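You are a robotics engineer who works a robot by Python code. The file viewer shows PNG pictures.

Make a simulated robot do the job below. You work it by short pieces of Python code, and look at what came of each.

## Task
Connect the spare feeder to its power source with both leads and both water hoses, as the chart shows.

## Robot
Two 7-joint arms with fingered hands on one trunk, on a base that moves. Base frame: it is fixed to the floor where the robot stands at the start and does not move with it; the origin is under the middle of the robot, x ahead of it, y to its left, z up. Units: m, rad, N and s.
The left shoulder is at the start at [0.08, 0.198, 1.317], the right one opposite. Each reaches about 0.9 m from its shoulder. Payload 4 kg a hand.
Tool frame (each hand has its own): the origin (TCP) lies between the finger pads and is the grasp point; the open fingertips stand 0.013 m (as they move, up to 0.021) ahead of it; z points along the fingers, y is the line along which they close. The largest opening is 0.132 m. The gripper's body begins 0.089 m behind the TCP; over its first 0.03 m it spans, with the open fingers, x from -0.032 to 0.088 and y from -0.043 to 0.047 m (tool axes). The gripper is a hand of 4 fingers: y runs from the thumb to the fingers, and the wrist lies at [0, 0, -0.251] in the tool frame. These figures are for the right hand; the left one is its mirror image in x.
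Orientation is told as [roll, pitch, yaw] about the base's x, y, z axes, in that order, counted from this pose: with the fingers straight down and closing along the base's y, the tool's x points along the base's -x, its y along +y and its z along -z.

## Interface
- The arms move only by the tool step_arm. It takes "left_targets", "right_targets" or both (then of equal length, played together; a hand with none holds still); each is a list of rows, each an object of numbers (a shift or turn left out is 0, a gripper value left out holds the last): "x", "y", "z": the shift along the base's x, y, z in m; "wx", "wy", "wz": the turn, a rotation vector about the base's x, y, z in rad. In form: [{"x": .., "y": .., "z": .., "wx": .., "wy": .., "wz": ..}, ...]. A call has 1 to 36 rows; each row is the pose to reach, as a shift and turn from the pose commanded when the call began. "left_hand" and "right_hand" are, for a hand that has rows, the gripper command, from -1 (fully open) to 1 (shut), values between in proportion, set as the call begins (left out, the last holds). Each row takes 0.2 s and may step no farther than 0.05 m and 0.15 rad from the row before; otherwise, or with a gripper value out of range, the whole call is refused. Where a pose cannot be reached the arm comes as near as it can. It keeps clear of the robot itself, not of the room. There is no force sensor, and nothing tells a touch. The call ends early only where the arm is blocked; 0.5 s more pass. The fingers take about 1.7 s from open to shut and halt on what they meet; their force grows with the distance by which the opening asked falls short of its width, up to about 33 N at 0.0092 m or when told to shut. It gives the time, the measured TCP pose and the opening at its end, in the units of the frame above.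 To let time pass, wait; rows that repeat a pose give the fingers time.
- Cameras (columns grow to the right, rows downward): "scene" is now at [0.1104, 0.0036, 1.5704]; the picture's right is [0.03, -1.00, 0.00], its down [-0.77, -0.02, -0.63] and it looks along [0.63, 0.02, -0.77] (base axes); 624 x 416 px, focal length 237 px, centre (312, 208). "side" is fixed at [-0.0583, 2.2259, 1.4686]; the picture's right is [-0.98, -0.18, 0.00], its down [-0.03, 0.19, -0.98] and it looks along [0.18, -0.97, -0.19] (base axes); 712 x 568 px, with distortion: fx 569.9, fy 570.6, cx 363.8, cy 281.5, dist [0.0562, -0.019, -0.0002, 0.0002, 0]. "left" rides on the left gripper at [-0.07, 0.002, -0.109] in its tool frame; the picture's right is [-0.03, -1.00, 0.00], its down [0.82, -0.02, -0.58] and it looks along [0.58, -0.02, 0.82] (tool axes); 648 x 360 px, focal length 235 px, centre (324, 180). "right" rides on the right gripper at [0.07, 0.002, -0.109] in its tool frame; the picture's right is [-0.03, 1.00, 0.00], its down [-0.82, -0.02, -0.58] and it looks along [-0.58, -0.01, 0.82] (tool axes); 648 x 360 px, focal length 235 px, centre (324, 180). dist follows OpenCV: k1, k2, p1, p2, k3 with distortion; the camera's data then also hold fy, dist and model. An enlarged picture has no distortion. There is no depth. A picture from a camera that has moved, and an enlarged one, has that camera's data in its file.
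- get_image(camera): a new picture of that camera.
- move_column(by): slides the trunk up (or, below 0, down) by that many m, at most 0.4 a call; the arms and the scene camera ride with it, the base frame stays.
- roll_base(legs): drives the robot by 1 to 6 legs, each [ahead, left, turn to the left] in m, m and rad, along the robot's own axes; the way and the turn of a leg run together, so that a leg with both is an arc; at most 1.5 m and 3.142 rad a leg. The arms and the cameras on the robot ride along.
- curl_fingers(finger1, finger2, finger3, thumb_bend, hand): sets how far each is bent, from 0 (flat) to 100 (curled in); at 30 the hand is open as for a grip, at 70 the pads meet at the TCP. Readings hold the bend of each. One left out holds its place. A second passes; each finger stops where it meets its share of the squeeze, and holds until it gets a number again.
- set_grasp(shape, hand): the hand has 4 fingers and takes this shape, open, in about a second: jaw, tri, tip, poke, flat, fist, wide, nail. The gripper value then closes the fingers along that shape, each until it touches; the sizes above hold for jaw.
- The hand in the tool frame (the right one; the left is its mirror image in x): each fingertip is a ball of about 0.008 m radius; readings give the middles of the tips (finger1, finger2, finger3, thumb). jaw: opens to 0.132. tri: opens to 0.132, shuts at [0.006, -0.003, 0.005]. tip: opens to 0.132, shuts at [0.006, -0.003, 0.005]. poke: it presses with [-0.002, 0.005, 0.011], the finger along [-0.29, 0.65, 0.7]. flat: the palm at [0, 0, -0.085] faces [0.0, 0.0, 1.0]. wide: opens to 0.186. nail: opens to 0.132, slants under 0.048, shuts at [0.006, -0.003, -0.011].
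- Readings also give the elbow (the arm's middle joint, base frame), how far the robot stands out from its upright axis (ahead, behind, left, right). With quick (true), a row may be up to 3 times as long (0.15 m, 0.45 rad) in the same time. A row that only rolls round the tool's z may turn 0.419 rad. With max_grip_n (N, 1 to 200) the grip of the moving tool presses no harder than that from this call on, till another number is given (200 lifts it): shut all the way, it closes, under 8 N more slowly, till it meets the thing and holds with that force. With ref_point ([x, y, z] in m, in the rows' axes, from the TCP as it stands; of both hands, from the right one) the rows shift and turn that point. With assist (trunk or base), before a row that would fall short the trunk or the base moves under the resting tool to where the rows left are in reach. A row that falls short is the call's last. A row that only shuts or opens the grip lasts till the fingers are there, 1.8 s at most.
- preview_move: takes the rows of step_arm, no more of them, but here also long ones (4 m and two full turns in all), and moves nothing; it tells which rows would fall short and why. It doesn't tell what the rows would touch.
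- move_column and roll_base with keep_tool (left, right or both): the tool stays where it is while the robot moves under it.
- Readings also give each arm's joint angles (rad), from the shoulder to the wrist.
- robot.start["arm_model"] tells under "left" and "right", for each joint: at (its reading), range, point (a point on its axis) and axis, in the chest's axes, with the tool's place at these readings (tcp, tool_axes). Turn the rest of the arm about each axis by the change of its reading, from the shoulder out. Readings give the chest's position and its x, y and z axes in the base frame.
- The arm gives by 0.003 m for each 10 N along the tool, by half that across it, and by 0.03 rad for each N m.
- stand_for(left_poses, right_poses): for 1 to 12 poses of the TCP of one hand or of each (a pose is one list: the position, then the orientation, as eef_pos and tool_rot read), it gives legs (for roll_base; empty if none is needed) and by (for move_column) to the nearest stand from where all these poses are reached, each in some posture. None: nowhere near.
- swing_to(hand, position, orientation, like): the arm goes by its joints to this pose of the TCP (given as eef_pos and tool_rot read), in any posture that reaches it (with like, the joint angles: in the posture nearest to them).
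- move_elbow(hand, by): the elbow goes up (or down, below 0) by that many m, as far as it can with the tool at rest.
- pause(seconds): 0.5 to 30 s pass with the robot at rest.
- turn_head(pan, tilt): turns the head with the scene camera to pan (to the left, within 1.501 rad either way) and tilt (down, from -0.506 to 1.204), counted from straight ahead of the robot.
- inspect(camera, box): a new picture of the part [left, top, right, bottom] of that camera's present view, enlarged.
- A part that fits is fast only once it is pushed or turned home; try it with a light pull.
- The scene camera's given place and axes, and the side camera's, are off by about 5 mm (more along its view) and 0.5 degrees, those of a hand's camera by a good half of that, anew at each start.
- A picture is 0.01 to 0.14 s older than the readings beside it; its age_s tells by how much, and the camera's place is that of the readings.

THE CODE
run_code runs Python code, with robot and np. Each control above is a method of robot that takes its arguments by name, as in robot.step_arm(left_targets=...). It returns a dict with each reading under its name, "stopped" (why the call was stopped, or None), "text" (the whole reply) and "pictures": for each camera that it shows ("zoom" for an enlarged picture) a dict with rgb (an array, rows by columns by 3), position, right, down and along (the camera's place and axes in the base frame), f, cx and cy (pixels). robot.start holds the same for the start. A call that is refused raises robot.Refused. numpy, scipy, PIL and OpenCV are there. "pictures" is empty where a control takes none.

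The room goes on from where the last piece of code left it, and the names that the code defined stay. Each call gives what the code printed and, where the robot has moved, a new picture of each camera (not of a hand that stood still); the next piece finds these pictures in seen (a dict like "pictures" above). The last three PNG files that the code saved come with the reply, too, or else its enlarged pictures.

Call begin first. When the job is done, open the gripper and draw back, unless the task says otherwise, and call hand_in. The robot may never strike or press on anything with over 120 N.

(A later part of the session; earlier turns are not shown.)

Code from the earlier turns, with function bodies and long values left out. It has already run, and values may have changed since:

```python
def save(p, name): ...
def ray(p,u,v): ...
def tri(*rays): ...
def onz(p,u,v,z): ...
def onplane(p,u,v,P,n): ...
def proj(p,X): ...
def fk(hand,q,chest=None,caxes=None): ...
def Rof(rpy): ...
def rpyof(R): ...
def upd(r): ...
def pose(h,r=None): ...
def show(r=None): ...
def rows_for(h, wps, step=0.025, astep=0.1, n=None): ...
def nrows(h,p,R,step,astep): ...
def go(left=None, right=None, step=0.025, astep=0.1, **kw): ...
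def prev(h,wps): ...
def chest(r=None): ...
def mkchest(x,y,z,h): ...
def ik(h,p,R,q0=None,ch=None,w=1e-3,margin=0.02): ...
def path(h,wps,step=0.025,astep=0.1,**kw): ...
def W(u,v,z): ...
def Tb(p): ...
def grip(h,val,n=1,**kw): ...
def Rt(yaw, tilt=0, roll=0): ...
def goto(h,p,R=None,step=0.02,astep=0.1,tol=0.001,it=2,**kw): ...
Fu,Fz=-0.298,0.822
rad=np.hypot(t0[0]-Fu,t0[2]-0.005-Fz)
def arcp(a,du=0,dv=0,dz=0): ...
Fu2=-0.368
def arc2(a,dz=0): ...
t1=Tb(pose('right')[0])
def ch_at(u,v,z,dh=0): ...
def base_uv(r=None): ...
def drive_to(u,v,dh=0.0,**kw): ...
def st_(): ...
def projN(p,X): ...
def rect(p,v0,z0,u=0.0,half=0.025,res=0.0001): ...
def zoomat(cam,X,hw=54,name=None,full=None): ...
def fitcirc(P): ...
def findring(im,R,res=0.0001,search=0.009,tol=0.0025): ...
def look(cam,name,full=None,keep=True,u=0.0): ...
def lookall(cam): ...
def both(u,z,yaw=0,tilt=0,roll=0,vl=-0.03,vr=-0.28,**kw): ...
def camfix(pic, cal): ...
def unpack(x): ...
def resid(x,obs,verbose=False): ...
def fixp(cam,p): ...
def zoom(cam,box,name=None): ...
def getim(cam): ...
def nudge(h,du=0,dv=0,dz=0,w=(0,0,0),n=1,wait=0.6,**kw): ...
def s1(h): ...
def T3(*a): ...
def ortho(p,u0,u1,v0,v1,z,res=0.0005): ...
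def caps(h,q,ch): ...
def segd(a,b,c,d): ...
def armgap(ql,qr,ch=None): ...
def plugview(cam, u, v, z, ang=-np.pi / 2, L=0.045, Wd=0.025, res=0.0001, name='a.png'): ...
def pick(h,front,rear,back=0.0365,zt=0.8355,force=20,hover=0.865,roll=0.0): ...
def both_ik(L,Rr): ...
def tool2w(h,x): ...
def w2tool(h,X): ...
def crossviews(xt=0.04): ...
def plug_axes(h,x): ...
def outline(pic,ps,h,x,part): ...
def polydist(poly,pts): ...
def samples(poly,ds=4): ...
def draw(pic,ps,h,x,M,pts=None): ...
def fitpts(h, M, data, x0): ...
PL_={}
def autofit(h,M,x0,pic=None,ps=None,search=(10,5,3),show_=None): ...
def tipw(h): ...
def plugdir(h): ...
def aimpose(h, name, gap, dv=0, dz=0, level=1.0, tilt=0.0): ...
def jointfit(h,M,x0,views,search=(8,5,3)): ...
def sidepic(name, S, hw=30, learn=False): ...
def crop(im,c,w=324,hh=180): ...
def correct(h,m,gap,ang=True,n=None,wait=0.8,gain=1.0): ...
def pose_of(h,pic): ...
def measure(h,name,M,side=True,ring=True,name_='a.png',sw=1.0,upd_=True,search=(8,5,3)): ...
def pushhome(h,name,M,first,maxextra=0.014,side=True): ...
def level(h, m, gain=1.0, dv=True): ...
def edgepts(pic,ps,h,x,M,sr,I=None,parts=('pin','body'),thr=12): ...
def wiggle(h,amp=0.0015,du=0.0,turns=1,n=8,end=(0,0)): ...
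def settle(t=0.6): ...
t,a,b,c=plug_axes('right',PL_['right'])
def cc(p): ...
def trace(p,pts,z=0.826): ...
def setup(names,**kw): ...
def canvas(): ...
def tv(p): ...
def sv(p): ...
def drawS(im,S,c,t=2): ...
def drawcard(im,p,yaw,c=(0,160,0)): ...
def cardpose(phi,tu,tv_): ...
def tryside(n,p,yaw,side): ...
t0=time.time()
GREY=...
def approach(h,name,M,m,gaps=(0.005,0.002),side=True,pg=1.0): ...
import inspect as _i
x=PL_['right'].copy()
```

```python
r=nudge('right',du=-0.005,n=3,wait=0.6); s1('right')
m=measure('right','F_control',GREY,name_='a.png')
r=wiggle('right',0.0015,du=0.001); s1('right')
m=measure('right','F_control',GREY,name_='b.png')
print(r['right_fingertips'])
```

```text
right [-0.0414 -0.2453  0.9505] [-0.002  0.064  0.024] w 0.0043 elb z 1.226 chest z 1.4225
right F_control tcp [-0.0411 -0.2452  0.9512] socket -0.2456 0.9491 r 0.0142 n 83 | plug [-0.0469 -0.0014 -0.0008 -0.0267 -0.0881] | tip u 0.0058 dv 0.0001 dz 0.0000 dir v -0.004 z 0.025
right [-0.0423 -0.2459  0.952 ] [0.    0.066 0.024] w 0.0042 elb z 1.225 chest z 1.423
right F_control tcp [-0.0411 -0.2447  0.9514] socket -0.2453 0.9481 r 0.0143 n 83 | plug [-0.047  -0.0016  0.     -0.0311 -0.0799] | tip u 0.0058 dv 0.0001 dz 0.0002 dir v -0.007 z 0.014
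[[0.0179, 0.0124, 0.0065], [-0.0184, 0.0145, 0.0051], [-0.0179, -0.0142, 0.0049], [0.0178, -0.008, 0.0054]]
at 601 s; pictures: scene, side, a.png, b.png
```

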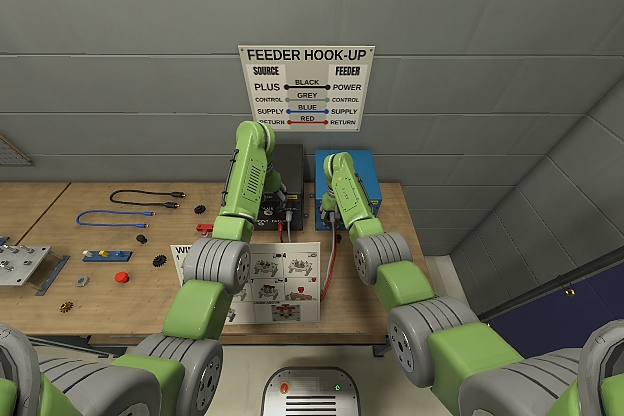

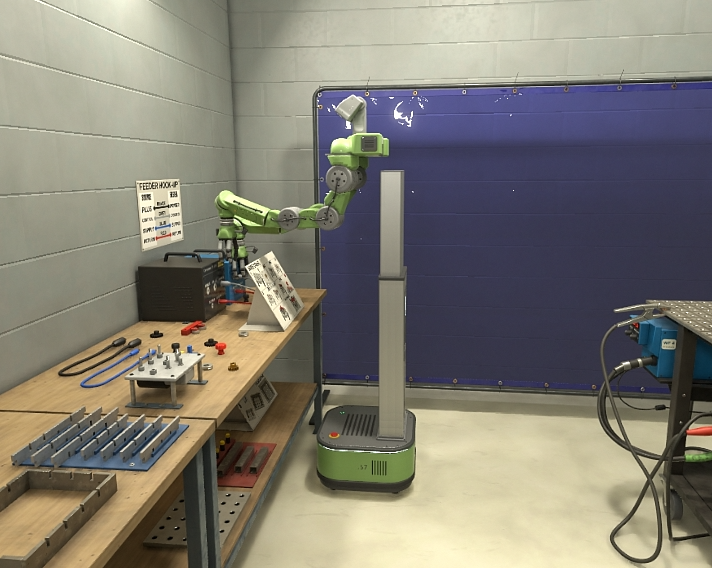

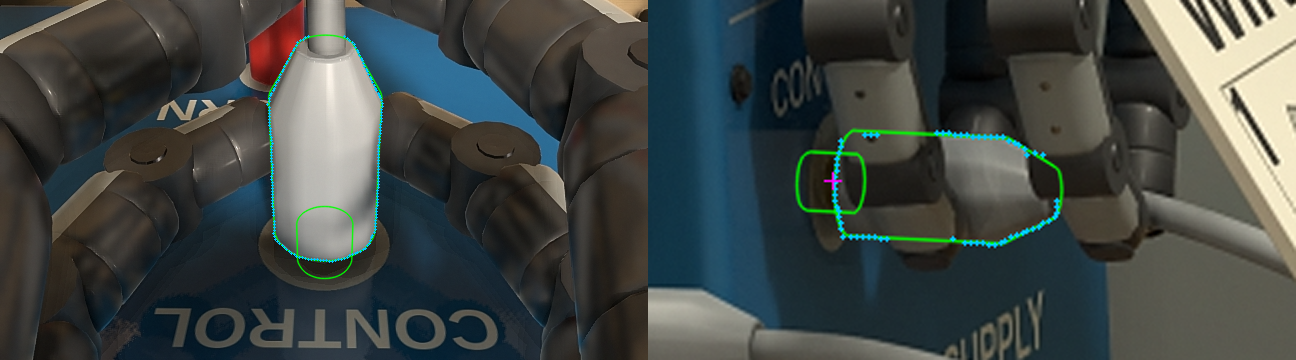

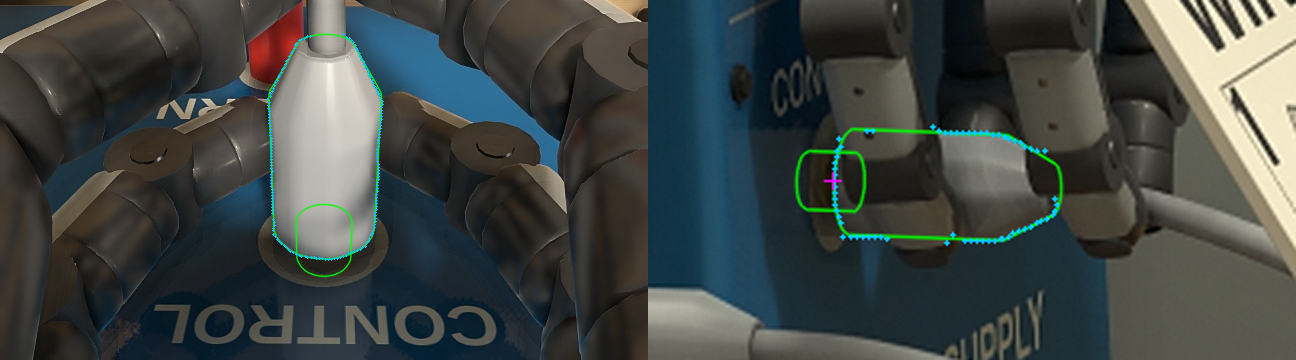

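```python
r=nudge('right',du=0.002,dz=-0.001,n=1,wait=0.6); s1('right')
m=measure('right','F_control',GREY,name_='a.png')
for i in range(2):
    r=nudge('right',du=0.002,n=1,wait=0.6); s1('right')
    m=measure('right','F_control',GREY,name_='bc'[i]+'.png')
```

```text
right [-0.042  -0.246   0.9515] [-0.001  0.067  0.026] w 0.0042 elb z 1.226 chest z 1.4223
right F_control tcp [-0.0409 -0.2447  0.9509] socket -0.2452 0.9480 r 0.0143 n 83 | plug [-0.0468 -0.0016 -0.0005 -0.0318 -0.0947] | tip u 0.0058 dv 0.0001 dz 0.0003 dir v -0.008 z 0.028
right [-0.0407 -0.2444  0.951 ] [0.    0.07  0.022] w 0.0042 elb z 1.232 chest z 1.4223
right F_control tcp [-0.0402 -0.246   0.9508] socket -0.2468 0.9484 r 0.0142 n 83 | plug [-0.0464 -0.0017 -0.0008 -0.0347 -0.0888] | tip u 0.0062 dv 0.0001 dz 0.0001 dir v -0.012 z 0.021
right [-0.0385 -0.2446  0.9527] [0.    0.068 0.025] w 0.0043 elb z 1.229 chest z 1.4223
right F_control tcp [-0.0376 -0.2448  0.9517] socket -0.2457 0.9470 r 0.0144 n 85 | plug [-0.0473 -0.0019  0.0004 -0.0353 -0.0997] | tip u 0.0096 dv 0.0001 dz 0.0012 dir v -0.012 z 0.032
at 604 s; pictures: scene, right, side, a.png, b.png, c.png
```

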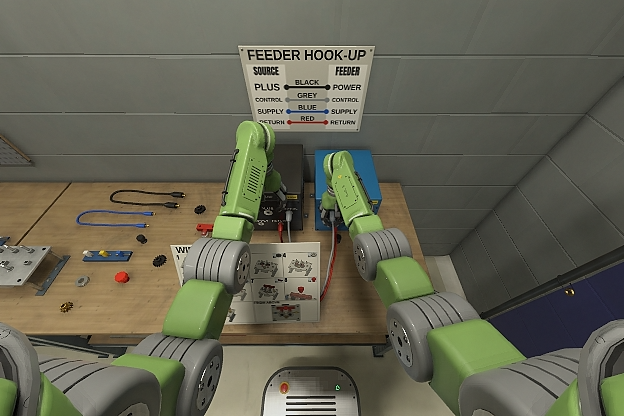

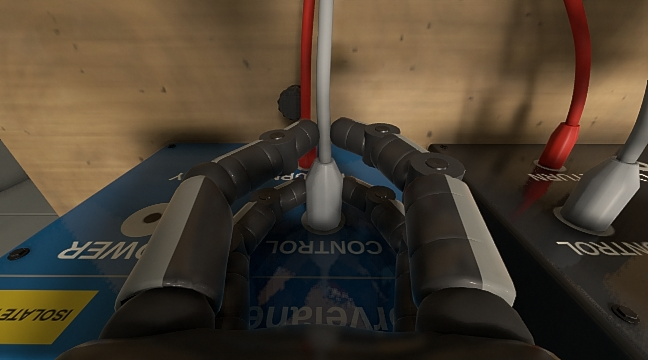

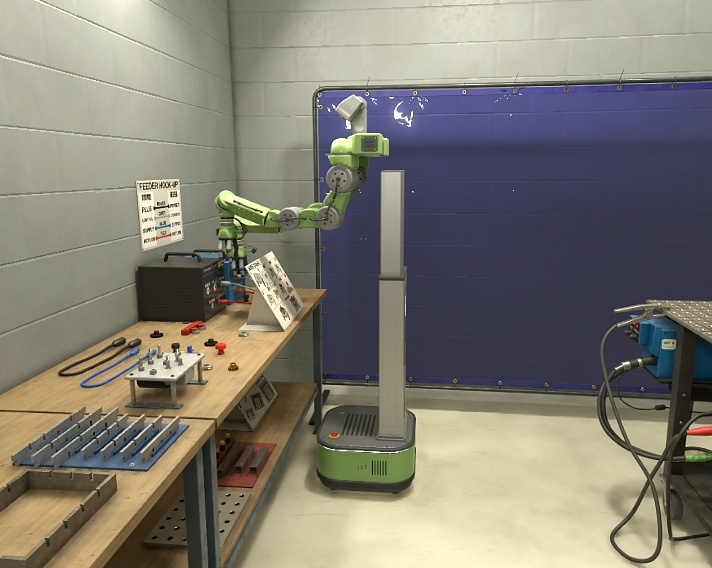

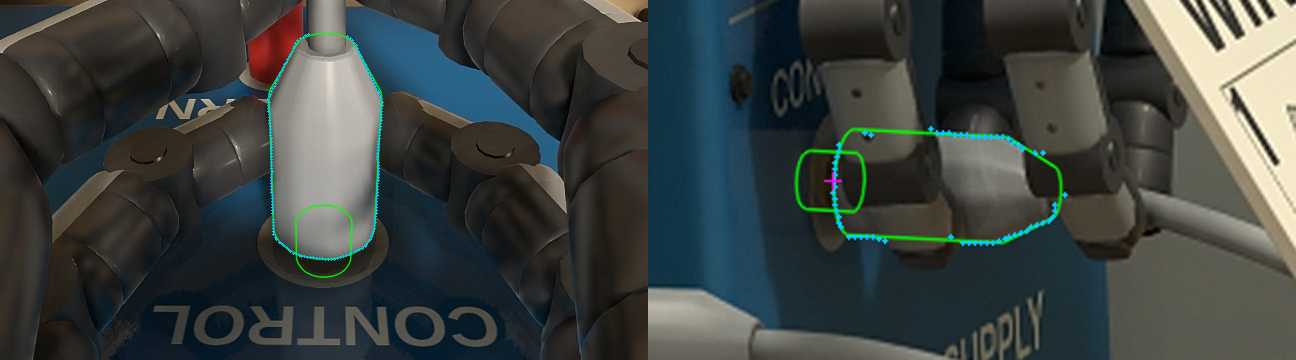

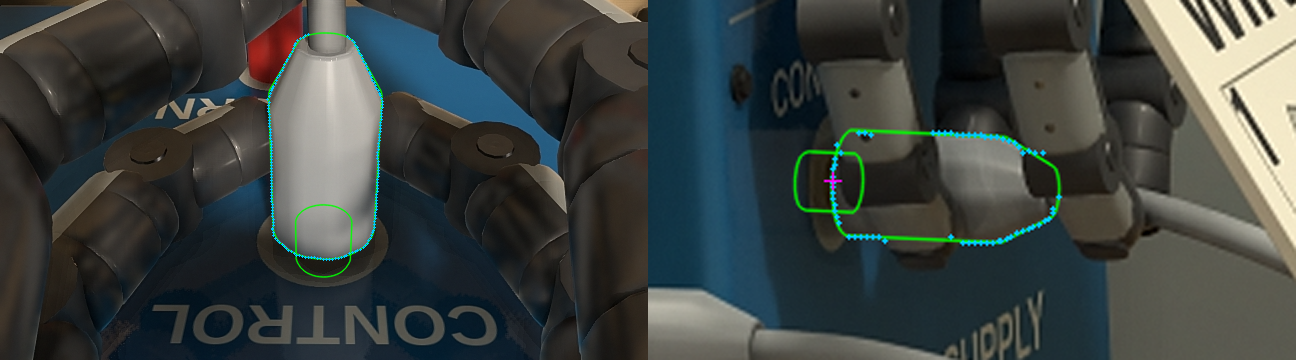

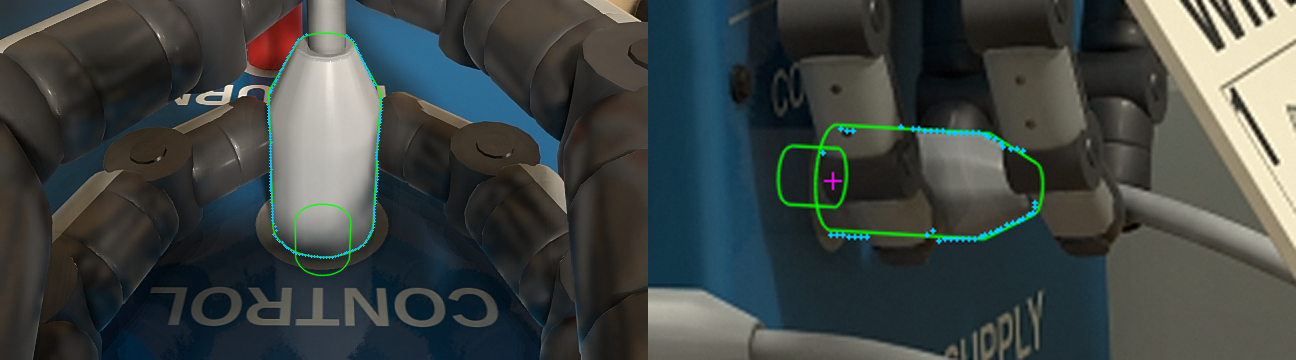

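```python
r=nudge('right',du=0.002,n=1,wait=0.6); s1('right')
m=measure('right','F_control',GREY,name_='a.png')
r=nudge('right',du=-0.007,dz=-0.0005,n=4,wait=0.6); s1('right')
r=nudge('right',du=-0.003,n=2,wait=0.6); s1('right')
m=measure('right','F_control',GREY,name_='b.png')
r=nudge('right',du=0.0035,n=2,wait=0.6); s1('right')
m=measure('right','F_control',GREY,name_='c.png')
```

```text
right [-0.0384 -0.2447  0.9526] [0.001 0.068 0.025] w 0.0043 elb z 1.235 chest z 1.4223
right F_control tcp [-0.0376 -0.2449  0.9517] socket -0.2457 0.9469 r 0.0144 n 85 | plug [-0.0472 -0.0018  0.0003 -0.0345 -0.1028] | tip u 0.0096 dv 0.0001 dz 0.0014 dir v -0.011 z 0.035
right [-0.0389 -0.2446  0.9525] [0.    0.062 0.025] w 0.0044 elb z 1.226 chest z 1.423
right [-0.0391 -0.2446  0.9527] [-0.005  0.058  0.025] w 0.0044 elb z 1.229 chest z 1.4227
right F_control tcp [-0.0377 -0.2452  0.9519] socket -0.2458 0.9476 r 0.0143 n 84 | plug [-0.0477 -0.0018  0.0011 -0.0352 -0.0544] | tip u 0.0099 dv 0.0001 dz 0.0003 dir v -0.008 z -0.005
right [-0.0388 -0.2445  0.9525] [-0.002  0.061  0.026] w 0.0044 elb z 1.226 chest z 1.4231
right F_control tcp [-0.0365 -0.2447  0.9525] socket -0.2455 0.9493 r 0.0142 n 84 | plug [-0.0469 -0.0018  0.0009 -0.0359 -0.0375] | tip u 0.0103 dv 0.0001 dz -0.0006 dir v -0.012 z -0.023
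at 609 s; pictures: scene, side, a.png, b.png, c.png
```

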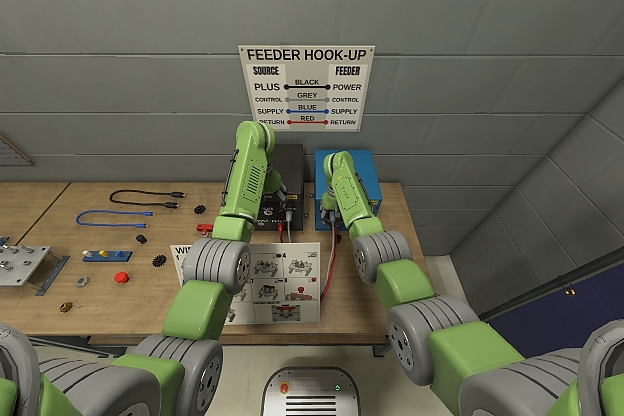

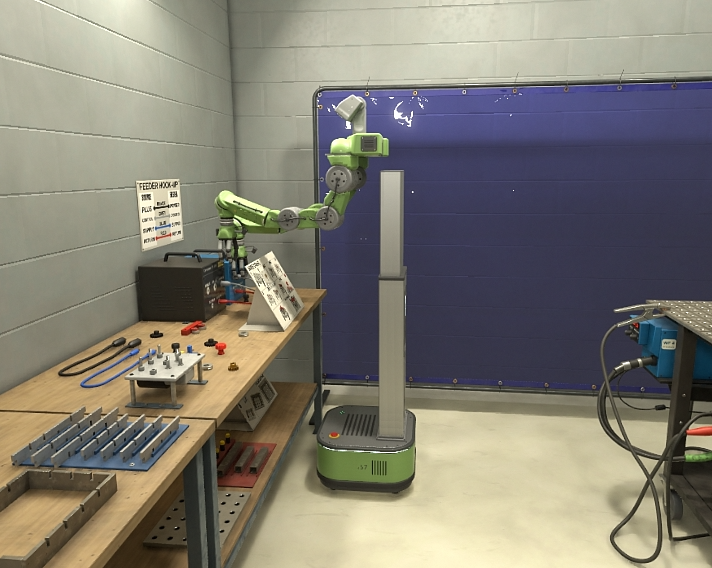

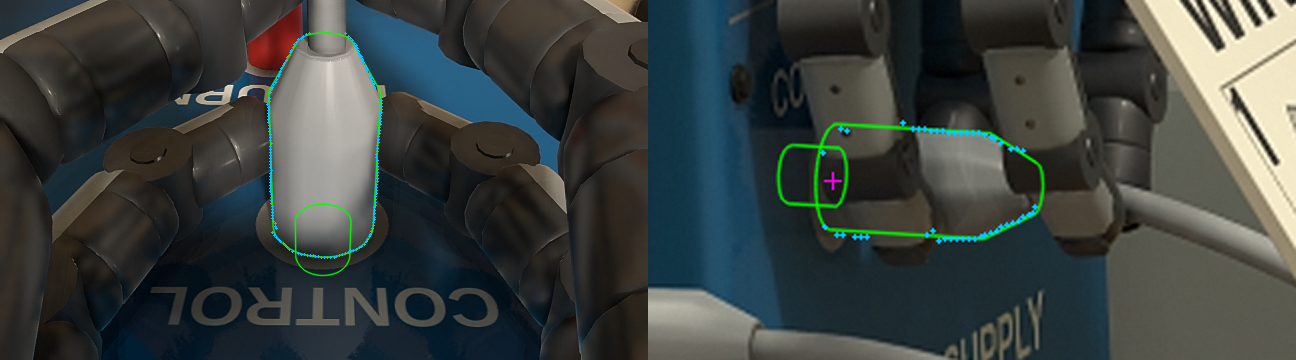

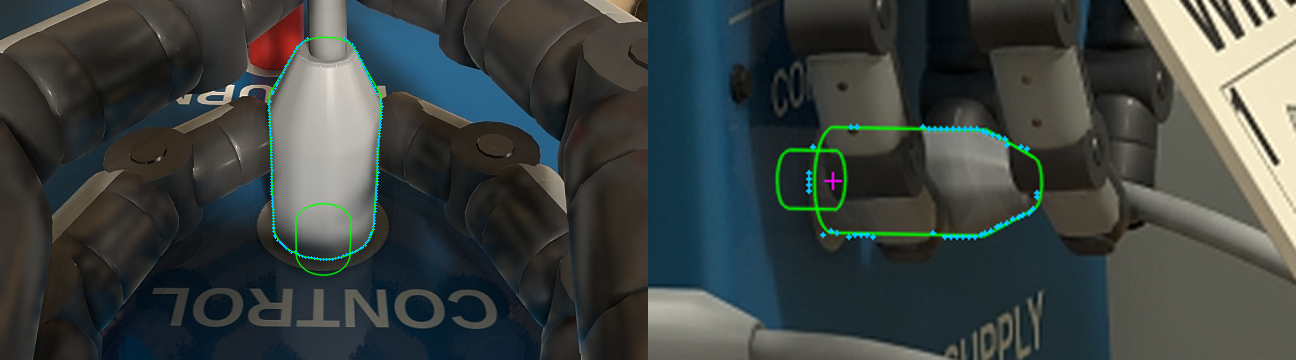

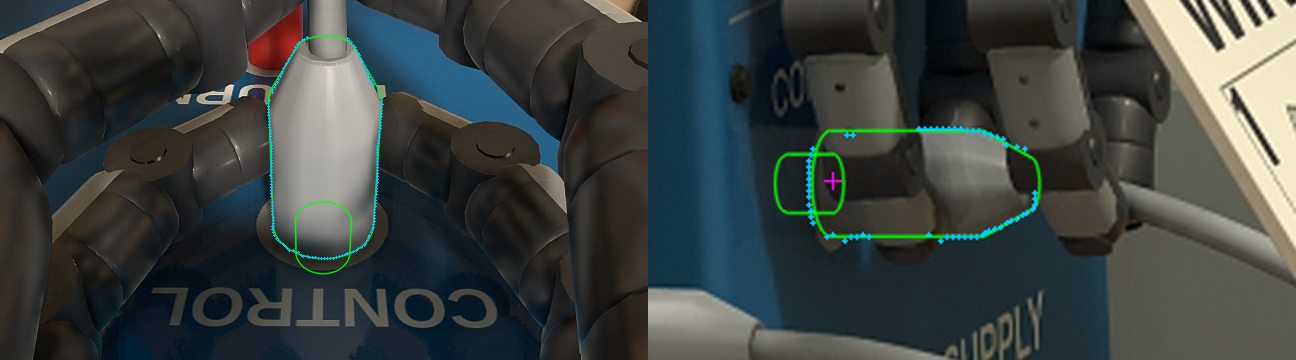

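```python
r=nudge('right',dz=-0.0007,n=1,wait=0.5)
r=grip('right',0.4); r=settle(0.8); s1('right')
r=nudge('right',du=-0.008,dz=0.035,n=5,wait=0.6); s1('right')
zoom('right',[264,145,384,265],'a.png')
r=go(right=(W(-0.06,-0.27,1.09),Rt(0)),step=0.015); r=settle(0.8); st_()
zoomat('side',W(-0.06,-0.16,0.94),hw=36,name='b.png')
zoomat('scene',W(-0.2,-0.1,0.9),hw=110,name='c.png');
```

```text
right [-0.0376 -0.2446  0.9542] [-0.002  0.05   0.027] w 0.04 elb z 1.229 chest z 1.423
right [-0.0456 -0.2444  0.9894] [-0.002  0.05   0.027] w 0.04 elb z 1.227 chest z 1.423
right off by [-0.0021 -0.0013  0.0017] 0.005
left uvz [-0.0591 -0.0289  1.0704] rotvec(u,v,z) [-0.005  0.    -0.003] w 0.0392 q [-0.122, 0.328, 0.988, 0.595, 2.19, 2.461, 0.733] elbow [-0.358  0.009  1.257]
right uvz [-0.0621 -0.271   1.0916] rotvec(u,v,z) [0.004 0.002 0.002] w 0.04 q [-0.169, 0.365, 0.948, 0.663, 2.08, 2.601, 0.677] elbow [-0.356 -0.324  1.257]
base [-0.6639 -0.1619  0.002 ] chest z 1.4236 t 616.4
at 616 s; pictures: scene, right, side, a.png, b.png, c.png
```

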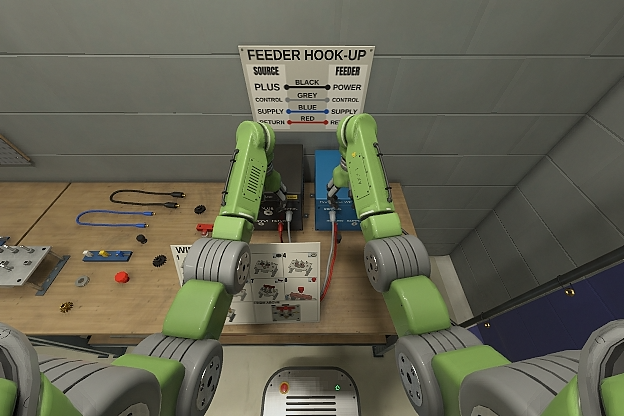

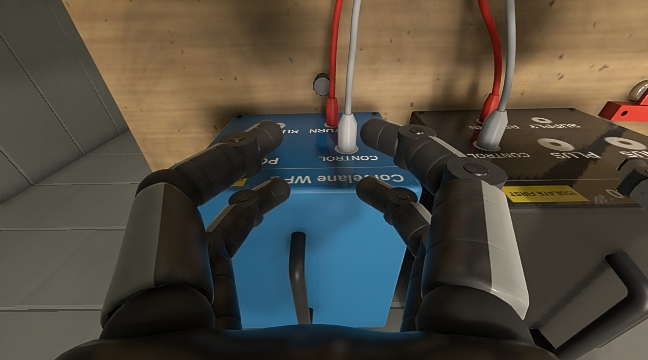

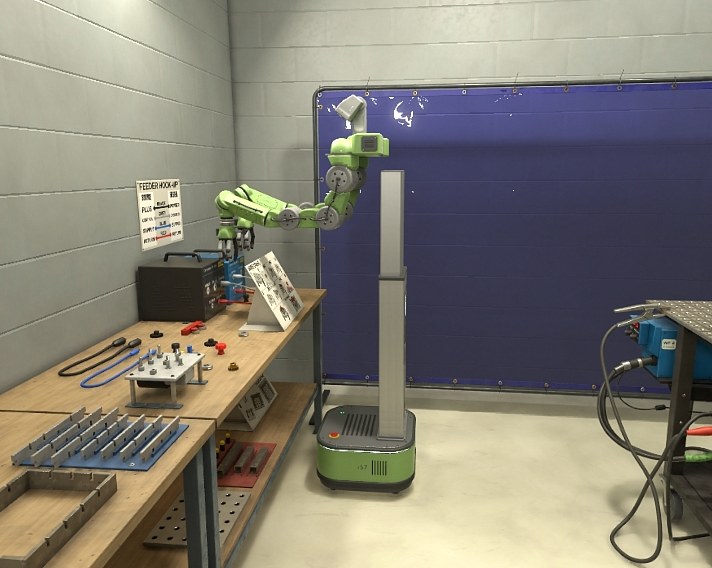

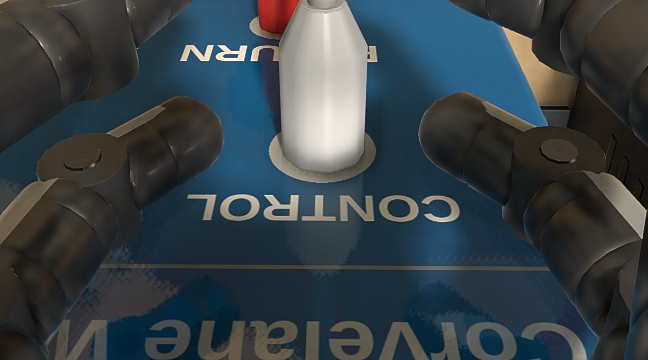

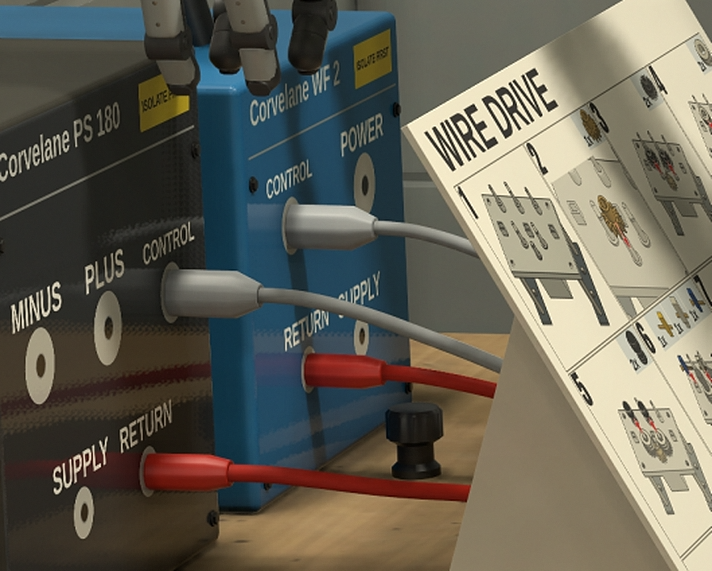

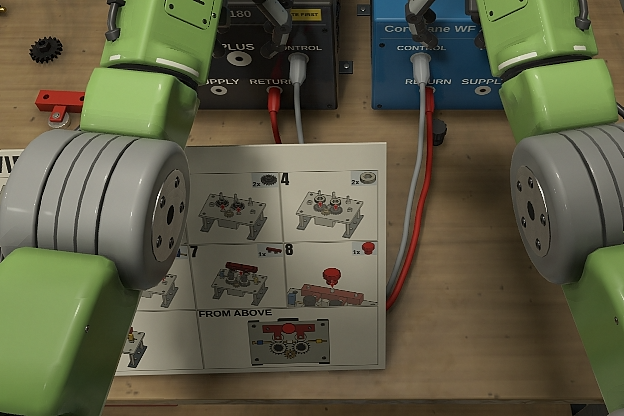

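```python
r=upd(robot.move_column(by=0.08)); r=settle(0.6); st_()
for bu in (-0.82,-0.86):
  for bv in (0.1,0.2,0.3):
    for cz in (1.35,1.42,1.5):
        ch=ch_at(bu,bv,cz) if True else None
        out=[]
        for P in (W(-0.225,0.02,1.15),W(-0.225,0.02,1.073),W(-0.30,0.02,1.12)):
            q,e,a=ik('right',P,Rt(-np.pi/2),ch=ch); out.append((round(e,4),round(a,3)))
        print(bu,bv,cz,out,q.round(2))
```

```text
left uvz [-0.0604 -0.028   1.0786] rotvec(u,v,z) [-0.005  0.    -0.003] w 0.0392 q [-0.122, 0.326, 0.995, 0.592, 2.189, 2.463, 0.731] elbow [-0.36   0.005  1.263]
right uvz [-0.0622 -0.2701  1.0991] rotvec(u,v,z) [0.004 0.002 0.002] w 0.04 q [-0.168, 0.36, 0.967, 0.646, 2.087, 2.592, 0.684] elbow [-0.357 -0.324  1.267]
base [-0.6639 -0.1619  0.002 ] chest z 1.4287 t 617.8
-0.82 0.1 1.35 [(np.float64(0.0), np.float64(0.0)), (np.float64(0.0), np.float64(0.0)), (np.float64(0.0123), np.float64(0.001))] [-0.26  0.15  1.64  0.27  1.86  2.84  2.13]
-0.82 0.1 1.42 [(np.float64(0.0), np.float64(0.0)), (np.float64(0.0), np.float64(0.0)), (np.float64(0.0), np.float64(0.0))] [-0.26 -0.01  1.42  0.65  1.86  2.84  2.13]
-0.82 0.1 1.5 [(np.float64(0.0), np.float64(0.0)), (np.float64(0.0), np.float64(0.0)), (np.float64(0.0), np.float64(0.0))] [-0.26  0.08  0.84  1.13  1.86  2.84  2.13]
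-0.82 0.2 1.35 [(np.float64(0.0), np.float64(0.0)), (np.float64(0.0), np.float64(0.0)), (np.float64(0.0254), np.float64(0.008))] [-0.04  0.09  1.64  0.33  1.86  2.84  1.9 ]
-0.82 0.2 1.42 [(np.float64(0.0), np.float64(0.0)), (np.float64(0.0), np.float64(0.0)), (np.float64(0.0), np.float64(0.0))] [-0.04 -0.1   1.5   0.65  1.86  2.84  1.9 ]
-0.82 0.2 1.5 [(np.float64(0.0), np.float64(0.0)), (np.float64(0.0), np.float64(0.0)), (np.float64(0.0), np.float64(0.0))] [-0.04 -0.01  0.94  1.12  1.86  2.84  1.9 ]
-0.82 0.3 1.35 [(np.float64(0.0), np.float64(0.0)), (np.float64(0.0), np.float64(0.0)), (np.float64(0.0194), np.float64(0.004))] [0.18 0.12 1.64 0.3  1.86 2.84 1.68]
-0.82 0.3 1.42 [(np.float64(0.0), np.float64(0.0)), (np.float64(0.0), np.float64(0.0)), (np.float64(0.0), np.float64(0.0))] [ 0.18 -0.06  1.46  0.65  1.86  2.84  1.68]
-0.82 0.3 1.5 [(np.float64(0.0), np.float64(0.0)), (np.float64(0.0), np.float64(0.0)), (np.float64(0.0), np.float64(0.0))] [0.18 0.03 0.9  1.12 1.86 2.84 1.68]
-0.86 0.1 1.35 [(np.float64(0.0), np.float64(0.0)), (np.float64(0.0), np.float64(0.0)), (np.float64(0.0), np.float64(0.0))] [-0.24  0.32  1.46  0.27  1.86  2.84  2.1 ]
-0.86 0.1 1.42 [(np.float64(0.0), np.float64(0.0)), (np.float64(0.0), np.float64(0.0)), (np.float64(0.0), np.float64(0.0))] [-0.24  0.22  1.16  0.67  1.86  2.84  2.1 ]
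-0.86 0.1 1.5 [(np.float64(0.0), np.float64(0.0)), (np.float64(0.0), np.float64(0.0)), (np.float64(0.0), np.float64(0.0))] [-0.24  0.32  0.57  1.14  1.91  2.79  2.15]
-0.86 0.2 1.35 [(np.float64(0.0), np.float64(0.0)), (np.float64(0.0), np.float64(0.0)), (np.float64(0.0), np.float64(0.0))] [-0.04  0.24  1.56  0.25  1.86  2.84  1.9 ]
-0.86 0.2 1.42 [(np.float64(0.0), np.float64(0.0)), (np.float64(0.0), np.float64(0.0)), (np.float64(0.0), np.float64(0.0))] [-0.04  0.14  1.26  0.65  1.86  2.84  1.9 ]
-0.86 0.2 1.5 [(np.float64(0.0), np.float64(0.0)), (np.float64(0.0), np.float64(0.0)), (np.float64(0.0), np.float64(0.0))] [-0.04  0.24  0.66  1.15  1.87  2.83  1.91]
-0.86 0.3 1.35 [(np.float64(0.0), np.float64(0.0)), (np.float64(0.0), np.float64(0.0)), (np.float64(0.0), np.float64(0.0))] [0.17 0.28 1.52 0.26 1.86 2.84 1.7 ]
-0.86 0.3 1.42 [(np.float64(0.0), np.float64(0.0)), (np.float64(0.0), np.float64(0.0)), (np.float64(0.0), np.float64(0.0))] [0.17 0.18 1.22 0.66 1.86 2.84 1.7 ]
-0.86 0.3 1.5 [(np.float64(0.0), np.float64(0.0)), (np.float64(0.0), np.float64(0.0)), (np.float64(0.0), np.float64(0.0))] [0.17 0.25 0.71 1.08 1.95 2.74 1.79]
at 618 s; pictures: scene, right, left, side
```

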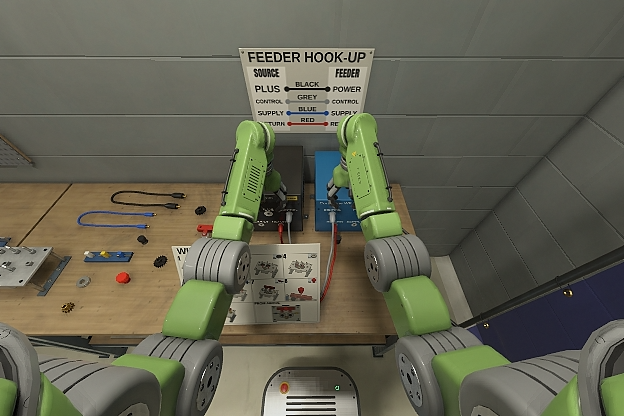

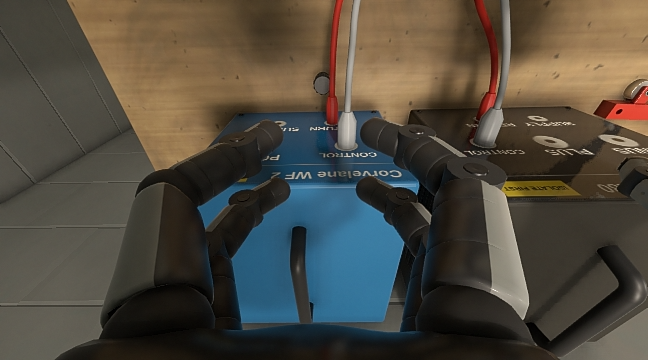

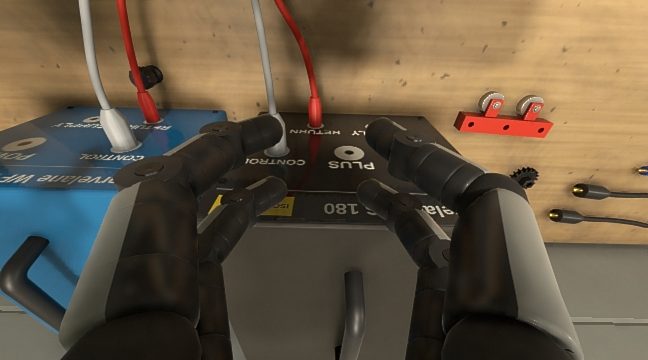

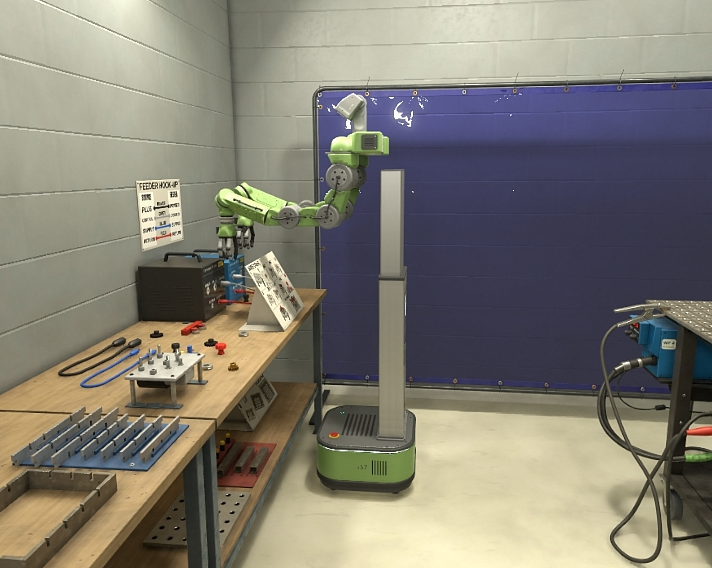

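```python
r=go(left=(W(-0.07,0.03,1.15),Rt(np.pi)),right=(W(-0.07,-0.31,1.15),Rt(0)),step=0.02); r=settle(0.6); st_()
r=drive_to(-0.86,0.16); st_()
```

```text
left off by [ 0.0011 -0.0008  0.0027] 0.005
left uvz [-0.0688  0.0292  1.1525] rotvec(u,v,z) [ 0.004 -0.    -0.002] w 0.0392 q [-0.014, 0.309, 1.276, 0.414, 2.028, 2.655, 0.468] elbow [-0.367  0.034  1.309]
right uvz [-0.0682 -0.3106  1.1501] rotvec(u,v,z) [-0.004  0.    -0.007] w 0.04 q [-0.098, 0.314, 1.271, 0.401, 2.051, 2.625, 0.59] elbow [-0.366 -0.341  1.312]
base [-0.6639 -0.1619  0.002 ] chest z 1.4333 t 620.6
base [-0.8574  0.1627 -0.009 ]
left uvz [-0.2618  0.3466  1.1515] rotvec(u,v,z) [ 0.002 -0.    -0.01 ] w 0.0392 q [-0.014, 0.305, 1.278, 0.415, 2.028, 2.655, 0.466] elbow [-0.558  0.35   1.312]
right uvz [-0.2637  0.0062  1.1487] rotvec(u,v,z) [-0.007  0.    -0.015] w 0.04 q [-0.098, 0.314, 1.272, 0.401, 2.051, 2.625, 0.59] elbow [-0.558 -0.017  1.314]
base [-0.8574  0.1627 -0.009 ] chest z 1.4321 t 624.2
at 624 s; pictures: scene, right, left, side
```

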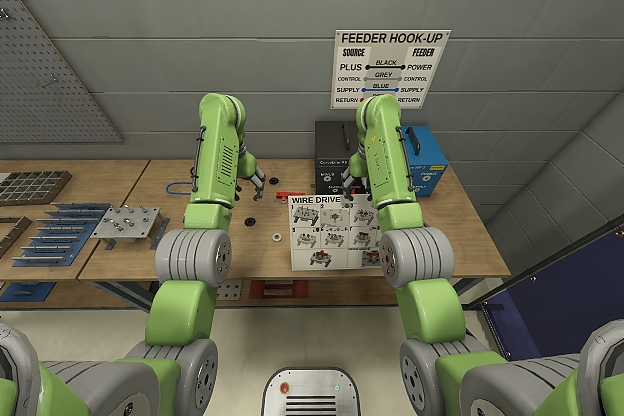

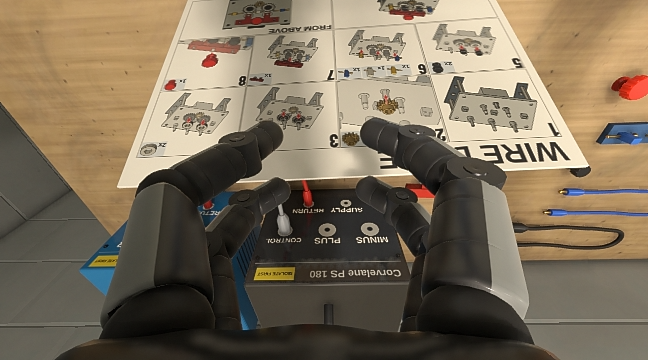

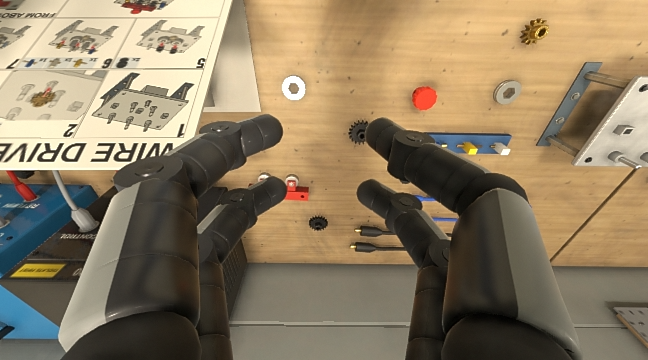

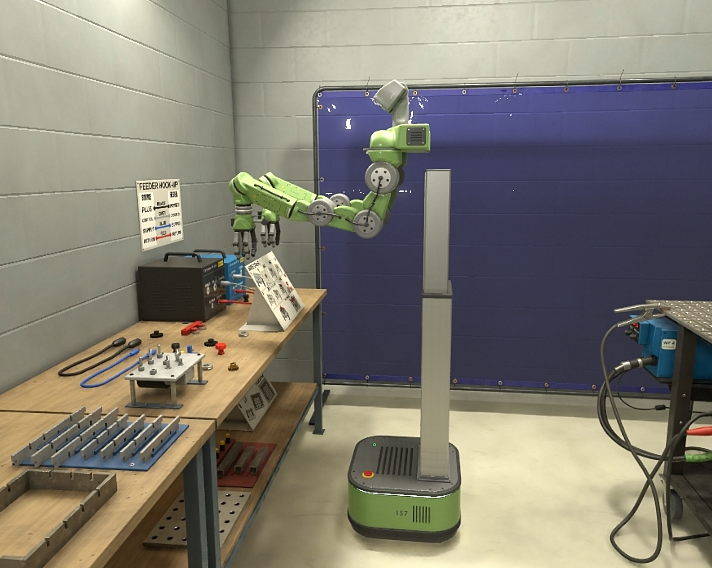

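```python
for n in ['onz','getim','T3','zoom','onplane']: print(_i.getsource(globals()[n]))
pr=getim('right')
a=Tb(onz(pr,(117,187.5),1.084)); b=Tb(onz(pr,(590.5,168),1.084)); print(a,b,np.linalg.norm(a-b),(a+b)/2)
pl=getim('left'); print(Tb(onz(pl,(261,111),0.821)))
```

```text
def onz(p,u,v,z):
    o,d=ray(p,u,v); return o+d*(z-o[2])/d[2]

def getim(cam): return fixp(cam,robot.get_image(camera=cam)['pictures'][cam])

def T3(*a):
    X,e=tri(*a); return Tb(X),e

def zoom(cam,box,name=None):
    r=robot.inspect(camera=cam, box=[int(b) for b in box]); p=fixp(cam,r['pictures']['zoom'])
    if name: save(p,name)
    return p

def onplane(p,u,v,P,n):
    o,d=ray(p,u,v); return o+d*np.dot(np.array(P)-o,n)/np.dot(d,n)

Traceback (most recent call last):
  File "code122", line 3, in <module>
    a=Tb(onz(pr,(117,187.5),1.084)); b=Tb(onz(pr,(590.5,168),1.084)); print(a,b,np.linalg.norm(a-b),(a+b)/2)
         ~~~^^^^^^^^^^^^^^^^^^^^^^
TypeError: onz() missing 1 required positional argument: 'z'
at 624 s; pictures: none, as the robot has not moved
```

```python
pr=getim('right')
a=Tb(onz(pr,117,187.5,1.084)); b=Tb(onz(pr,590.5,168,1.084)); print(a,b,np.linalg.norm(a-b),(a+b)/2)
pl=getim('left'); print(Tb(onz(pl,261,111,0.821)))
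print(Fu,Fz,rad,t0,Fu2,t1)
```

```text
[-0.21   -0.1901  1.084 ] [-0.2155  0.2337  1.084 ] 0.42375048151141703 [-0.2128  0.0218  1.084 ]
[-0.1789  0.2328  0.821 ]
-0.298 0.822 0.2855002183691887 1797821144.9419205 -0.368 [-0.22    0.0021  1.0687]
at 624 s; pictures: none, as the robot has not moved
```

```python
RC=Rt(-np.pi/2+0.013)
r=path('right',[(W(-0.221,0.022,1.135),RC)],step=0.02,astep=0.12); r=settle(0.6); st_()
r=goto('right',W(-0.221,0.022,1.073),RC,step=0.01); st_()
zoomat('side',W(-0.22,0.02,1.07),hw=40,name='a.png');
```

```text
left uvz [-0.2614  0.3465  1.1513] rotvec(u,v,z) [ 0.002  0.001 -0.01 ] w 0.0392 q [-0.014, 0.305, 1.278, 0.415, 2.028, 2.655, 0.466] elbow [-0.558  0.35   1.312]
right uvz [-0.221   0.0228  1.1357] rotvec(u,v,z) [-0.002 -0.001 -1.557] w 0.0398 q [-0.117, 0.581, 0.81, 0.599, 2.049, 2.632, 2.147] elbow [-0.516 -0.011  1.297]
base [-0.8574  0.1627 -0.009 ] chest z 1.4317 t 628.4
left uvz [-0.2618  0.3469  1.1512] rotvec(u,v,z) [ 0.     0.001 -0.01 ] w 0.0392 q [-0.014, 0.305, 1.278, 0.415, 2.028, 2.655, 0.466] elbow [-0.558  0.35   1.312]
right uvz [-0.2211  0.0222  1.0721] rotvec(u,v,z) [ 0.009  0.002 -1.554] w 0.0398 q [-0.113, 0.543, 0.62, 0.756, 2.196, 2.457, 2.285] elbow [-0.522 -0.012  1.258]
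base [-0.8574  0.1627 -0.009 ] chest z 1.4317 t 632.2
at 632 s; pictures: scene, right, side, a.png
```

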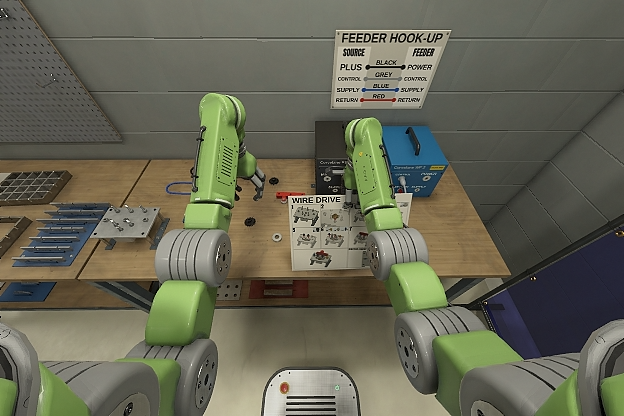

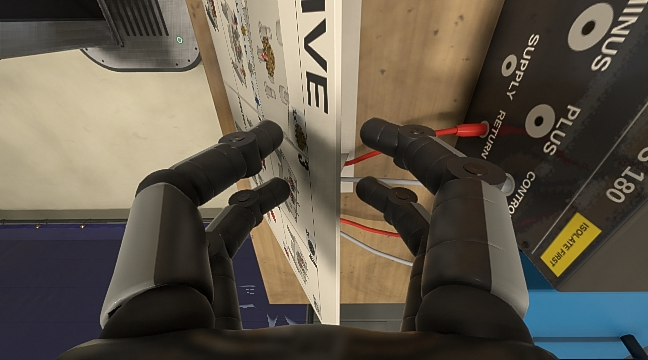

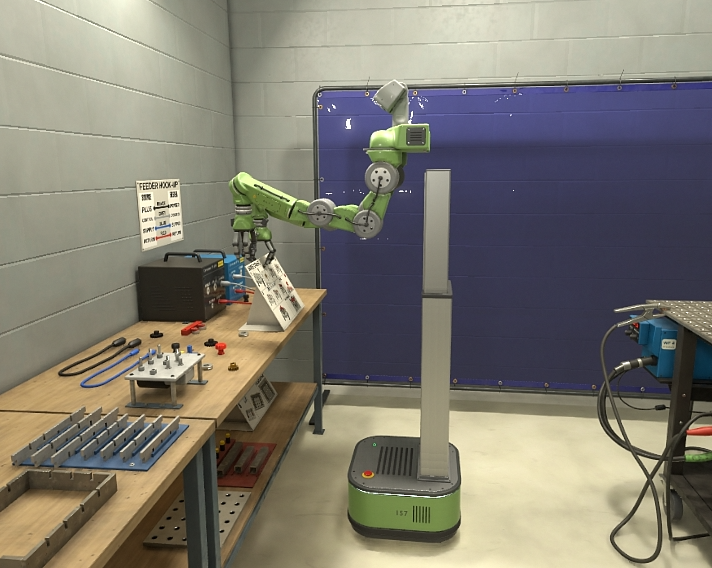

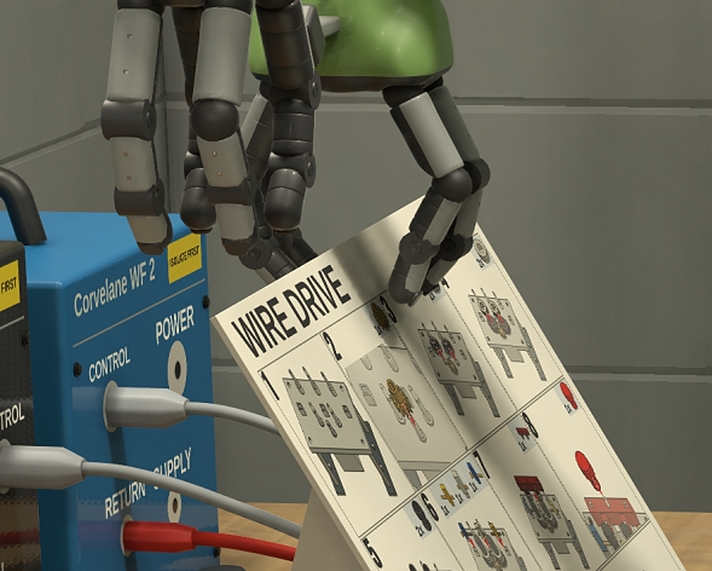

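```python
r=grip('right',1.0,max_grip_n=10); r=settle(0.8); s1('right'); print(r['right_fingertips'])
def carc(Fu_,v_,a,dz=0): return W(Fu_+rad*np.cos(a),v_,0.827+dz+rad*np.sin(a))
F3=-0.221-rad*np.cos(np.radians(59.6))
r=path('right',[(carc(F3,0.022,np.radians(a)),RC) for a in (62,65,68,71,74,76)]+[(carc(F3,0.022,np.radians(76),0.015),RC)],step=0.008); r=settle(1.0); st_()
zoomat('side',W(-0.25,0.02,0.95),hw=70,name='a.png');
```

```text
right [-0.2227  0.0223  1.0718] [ 0.008  0.005 -1.557] w 0.0029 elb z 1.257 chest z 1.4317
[[0.0181, 0.0084, 0.0047], [-0.0176, 0.008, 0.0055], [-0.0175, -0.0076, 0.0045], [0.0185, -0.0079, 0.0037]]
left uvz [-0.2617  0.3468  1.1512] rotvec(u,v,z) [ 0.002  0.001 -0.01 ] w 0.0392 q [-0.014, 0.307, 1.276, 0.415, 2.028, 2.655, 0.466] elbow [-0.558  0.35   1.312]
right uvz [-0.2971  0.0217  1.1192] rotvec(u,v,z) [-0.     0.005 -1.558] w 0.003 q [-0.133, 0.108, 1.323, 0.567, 2.032, 2.656, 2.145] elbow [-0.591 -0.015  1.281]
base [-0.8574  0.1627 -0.009 ] chest z 1.4317 t 639.1
at 639 s; pictures: scene, right, side, a.png
```

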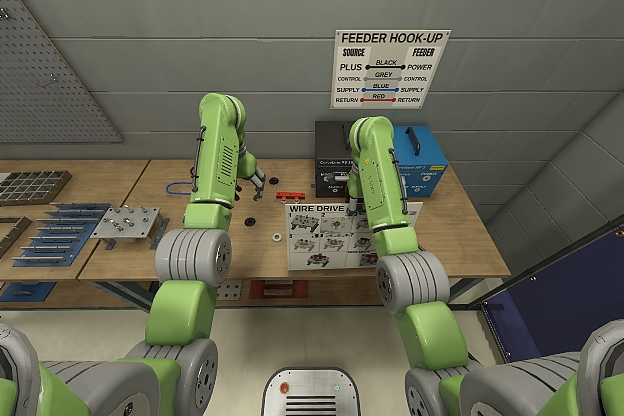

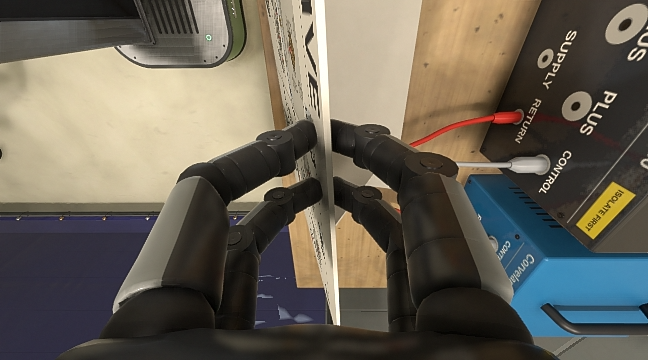

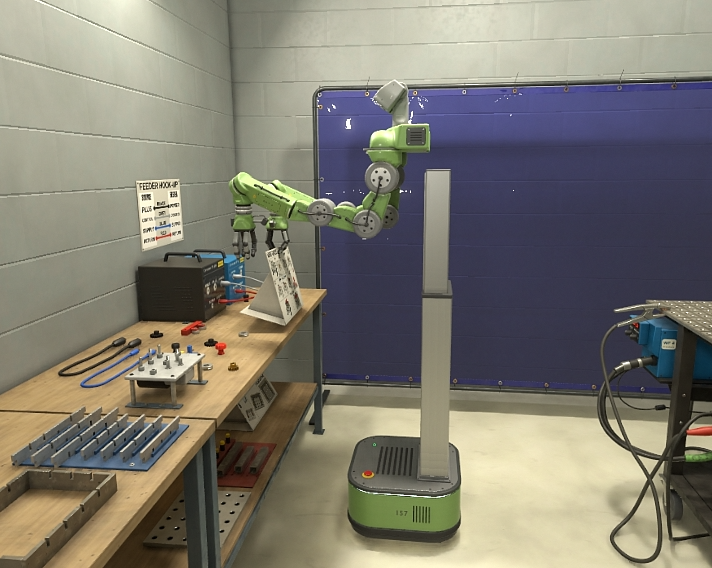

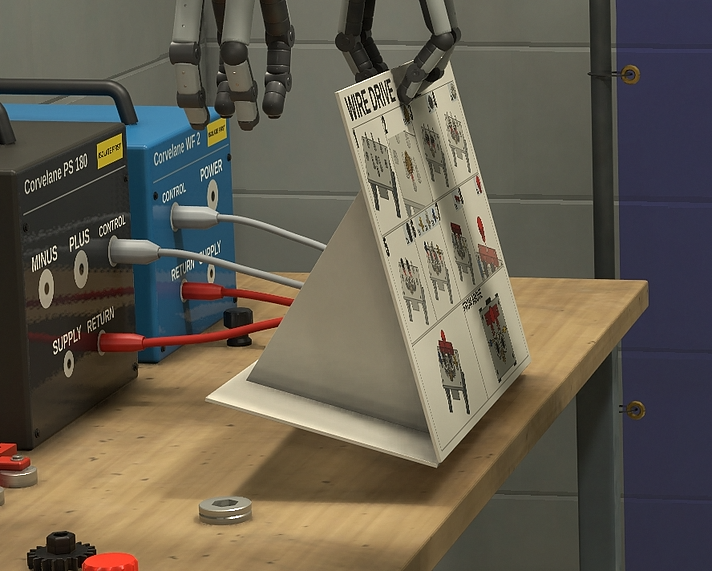

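```python
r=drive_to(-0.94,0.16); r=drive_to(-1.02,0.16); st_()
zoomat('side',W(-0.3,0.0,0.95),hw=80,name='a.png');
```

```text
base [-0.9414  0.1536  0.002 ]
base [-1.0182  0.1585 -0.001 ]
left uvz [-0.4245  0.3551  1.1508] rotvec(u,v,z) [ 0.004  0.003 -0.002] w 0.0392 q [-0.014, 0.304, 1.279, 0.414, 2.026, 2.656, 0.466] elbow [-0.726  0.357  1.313]
right uvz [-0.4575  0.0305  1.1188] rotvec(u,v,z) [-0.005 -0.008 -1.556] w 0.0038 q [-0.138, 0.101, 1.325, 0.574, 2.021, 2.656, 2.155] elbow [-0.754 -0.009  1.279]
base [-1.0182  0.1585 -0.001 ] chest z 1.4324 t 644.5
at 645 s; pictures: scene, right, left, side, a.png
```

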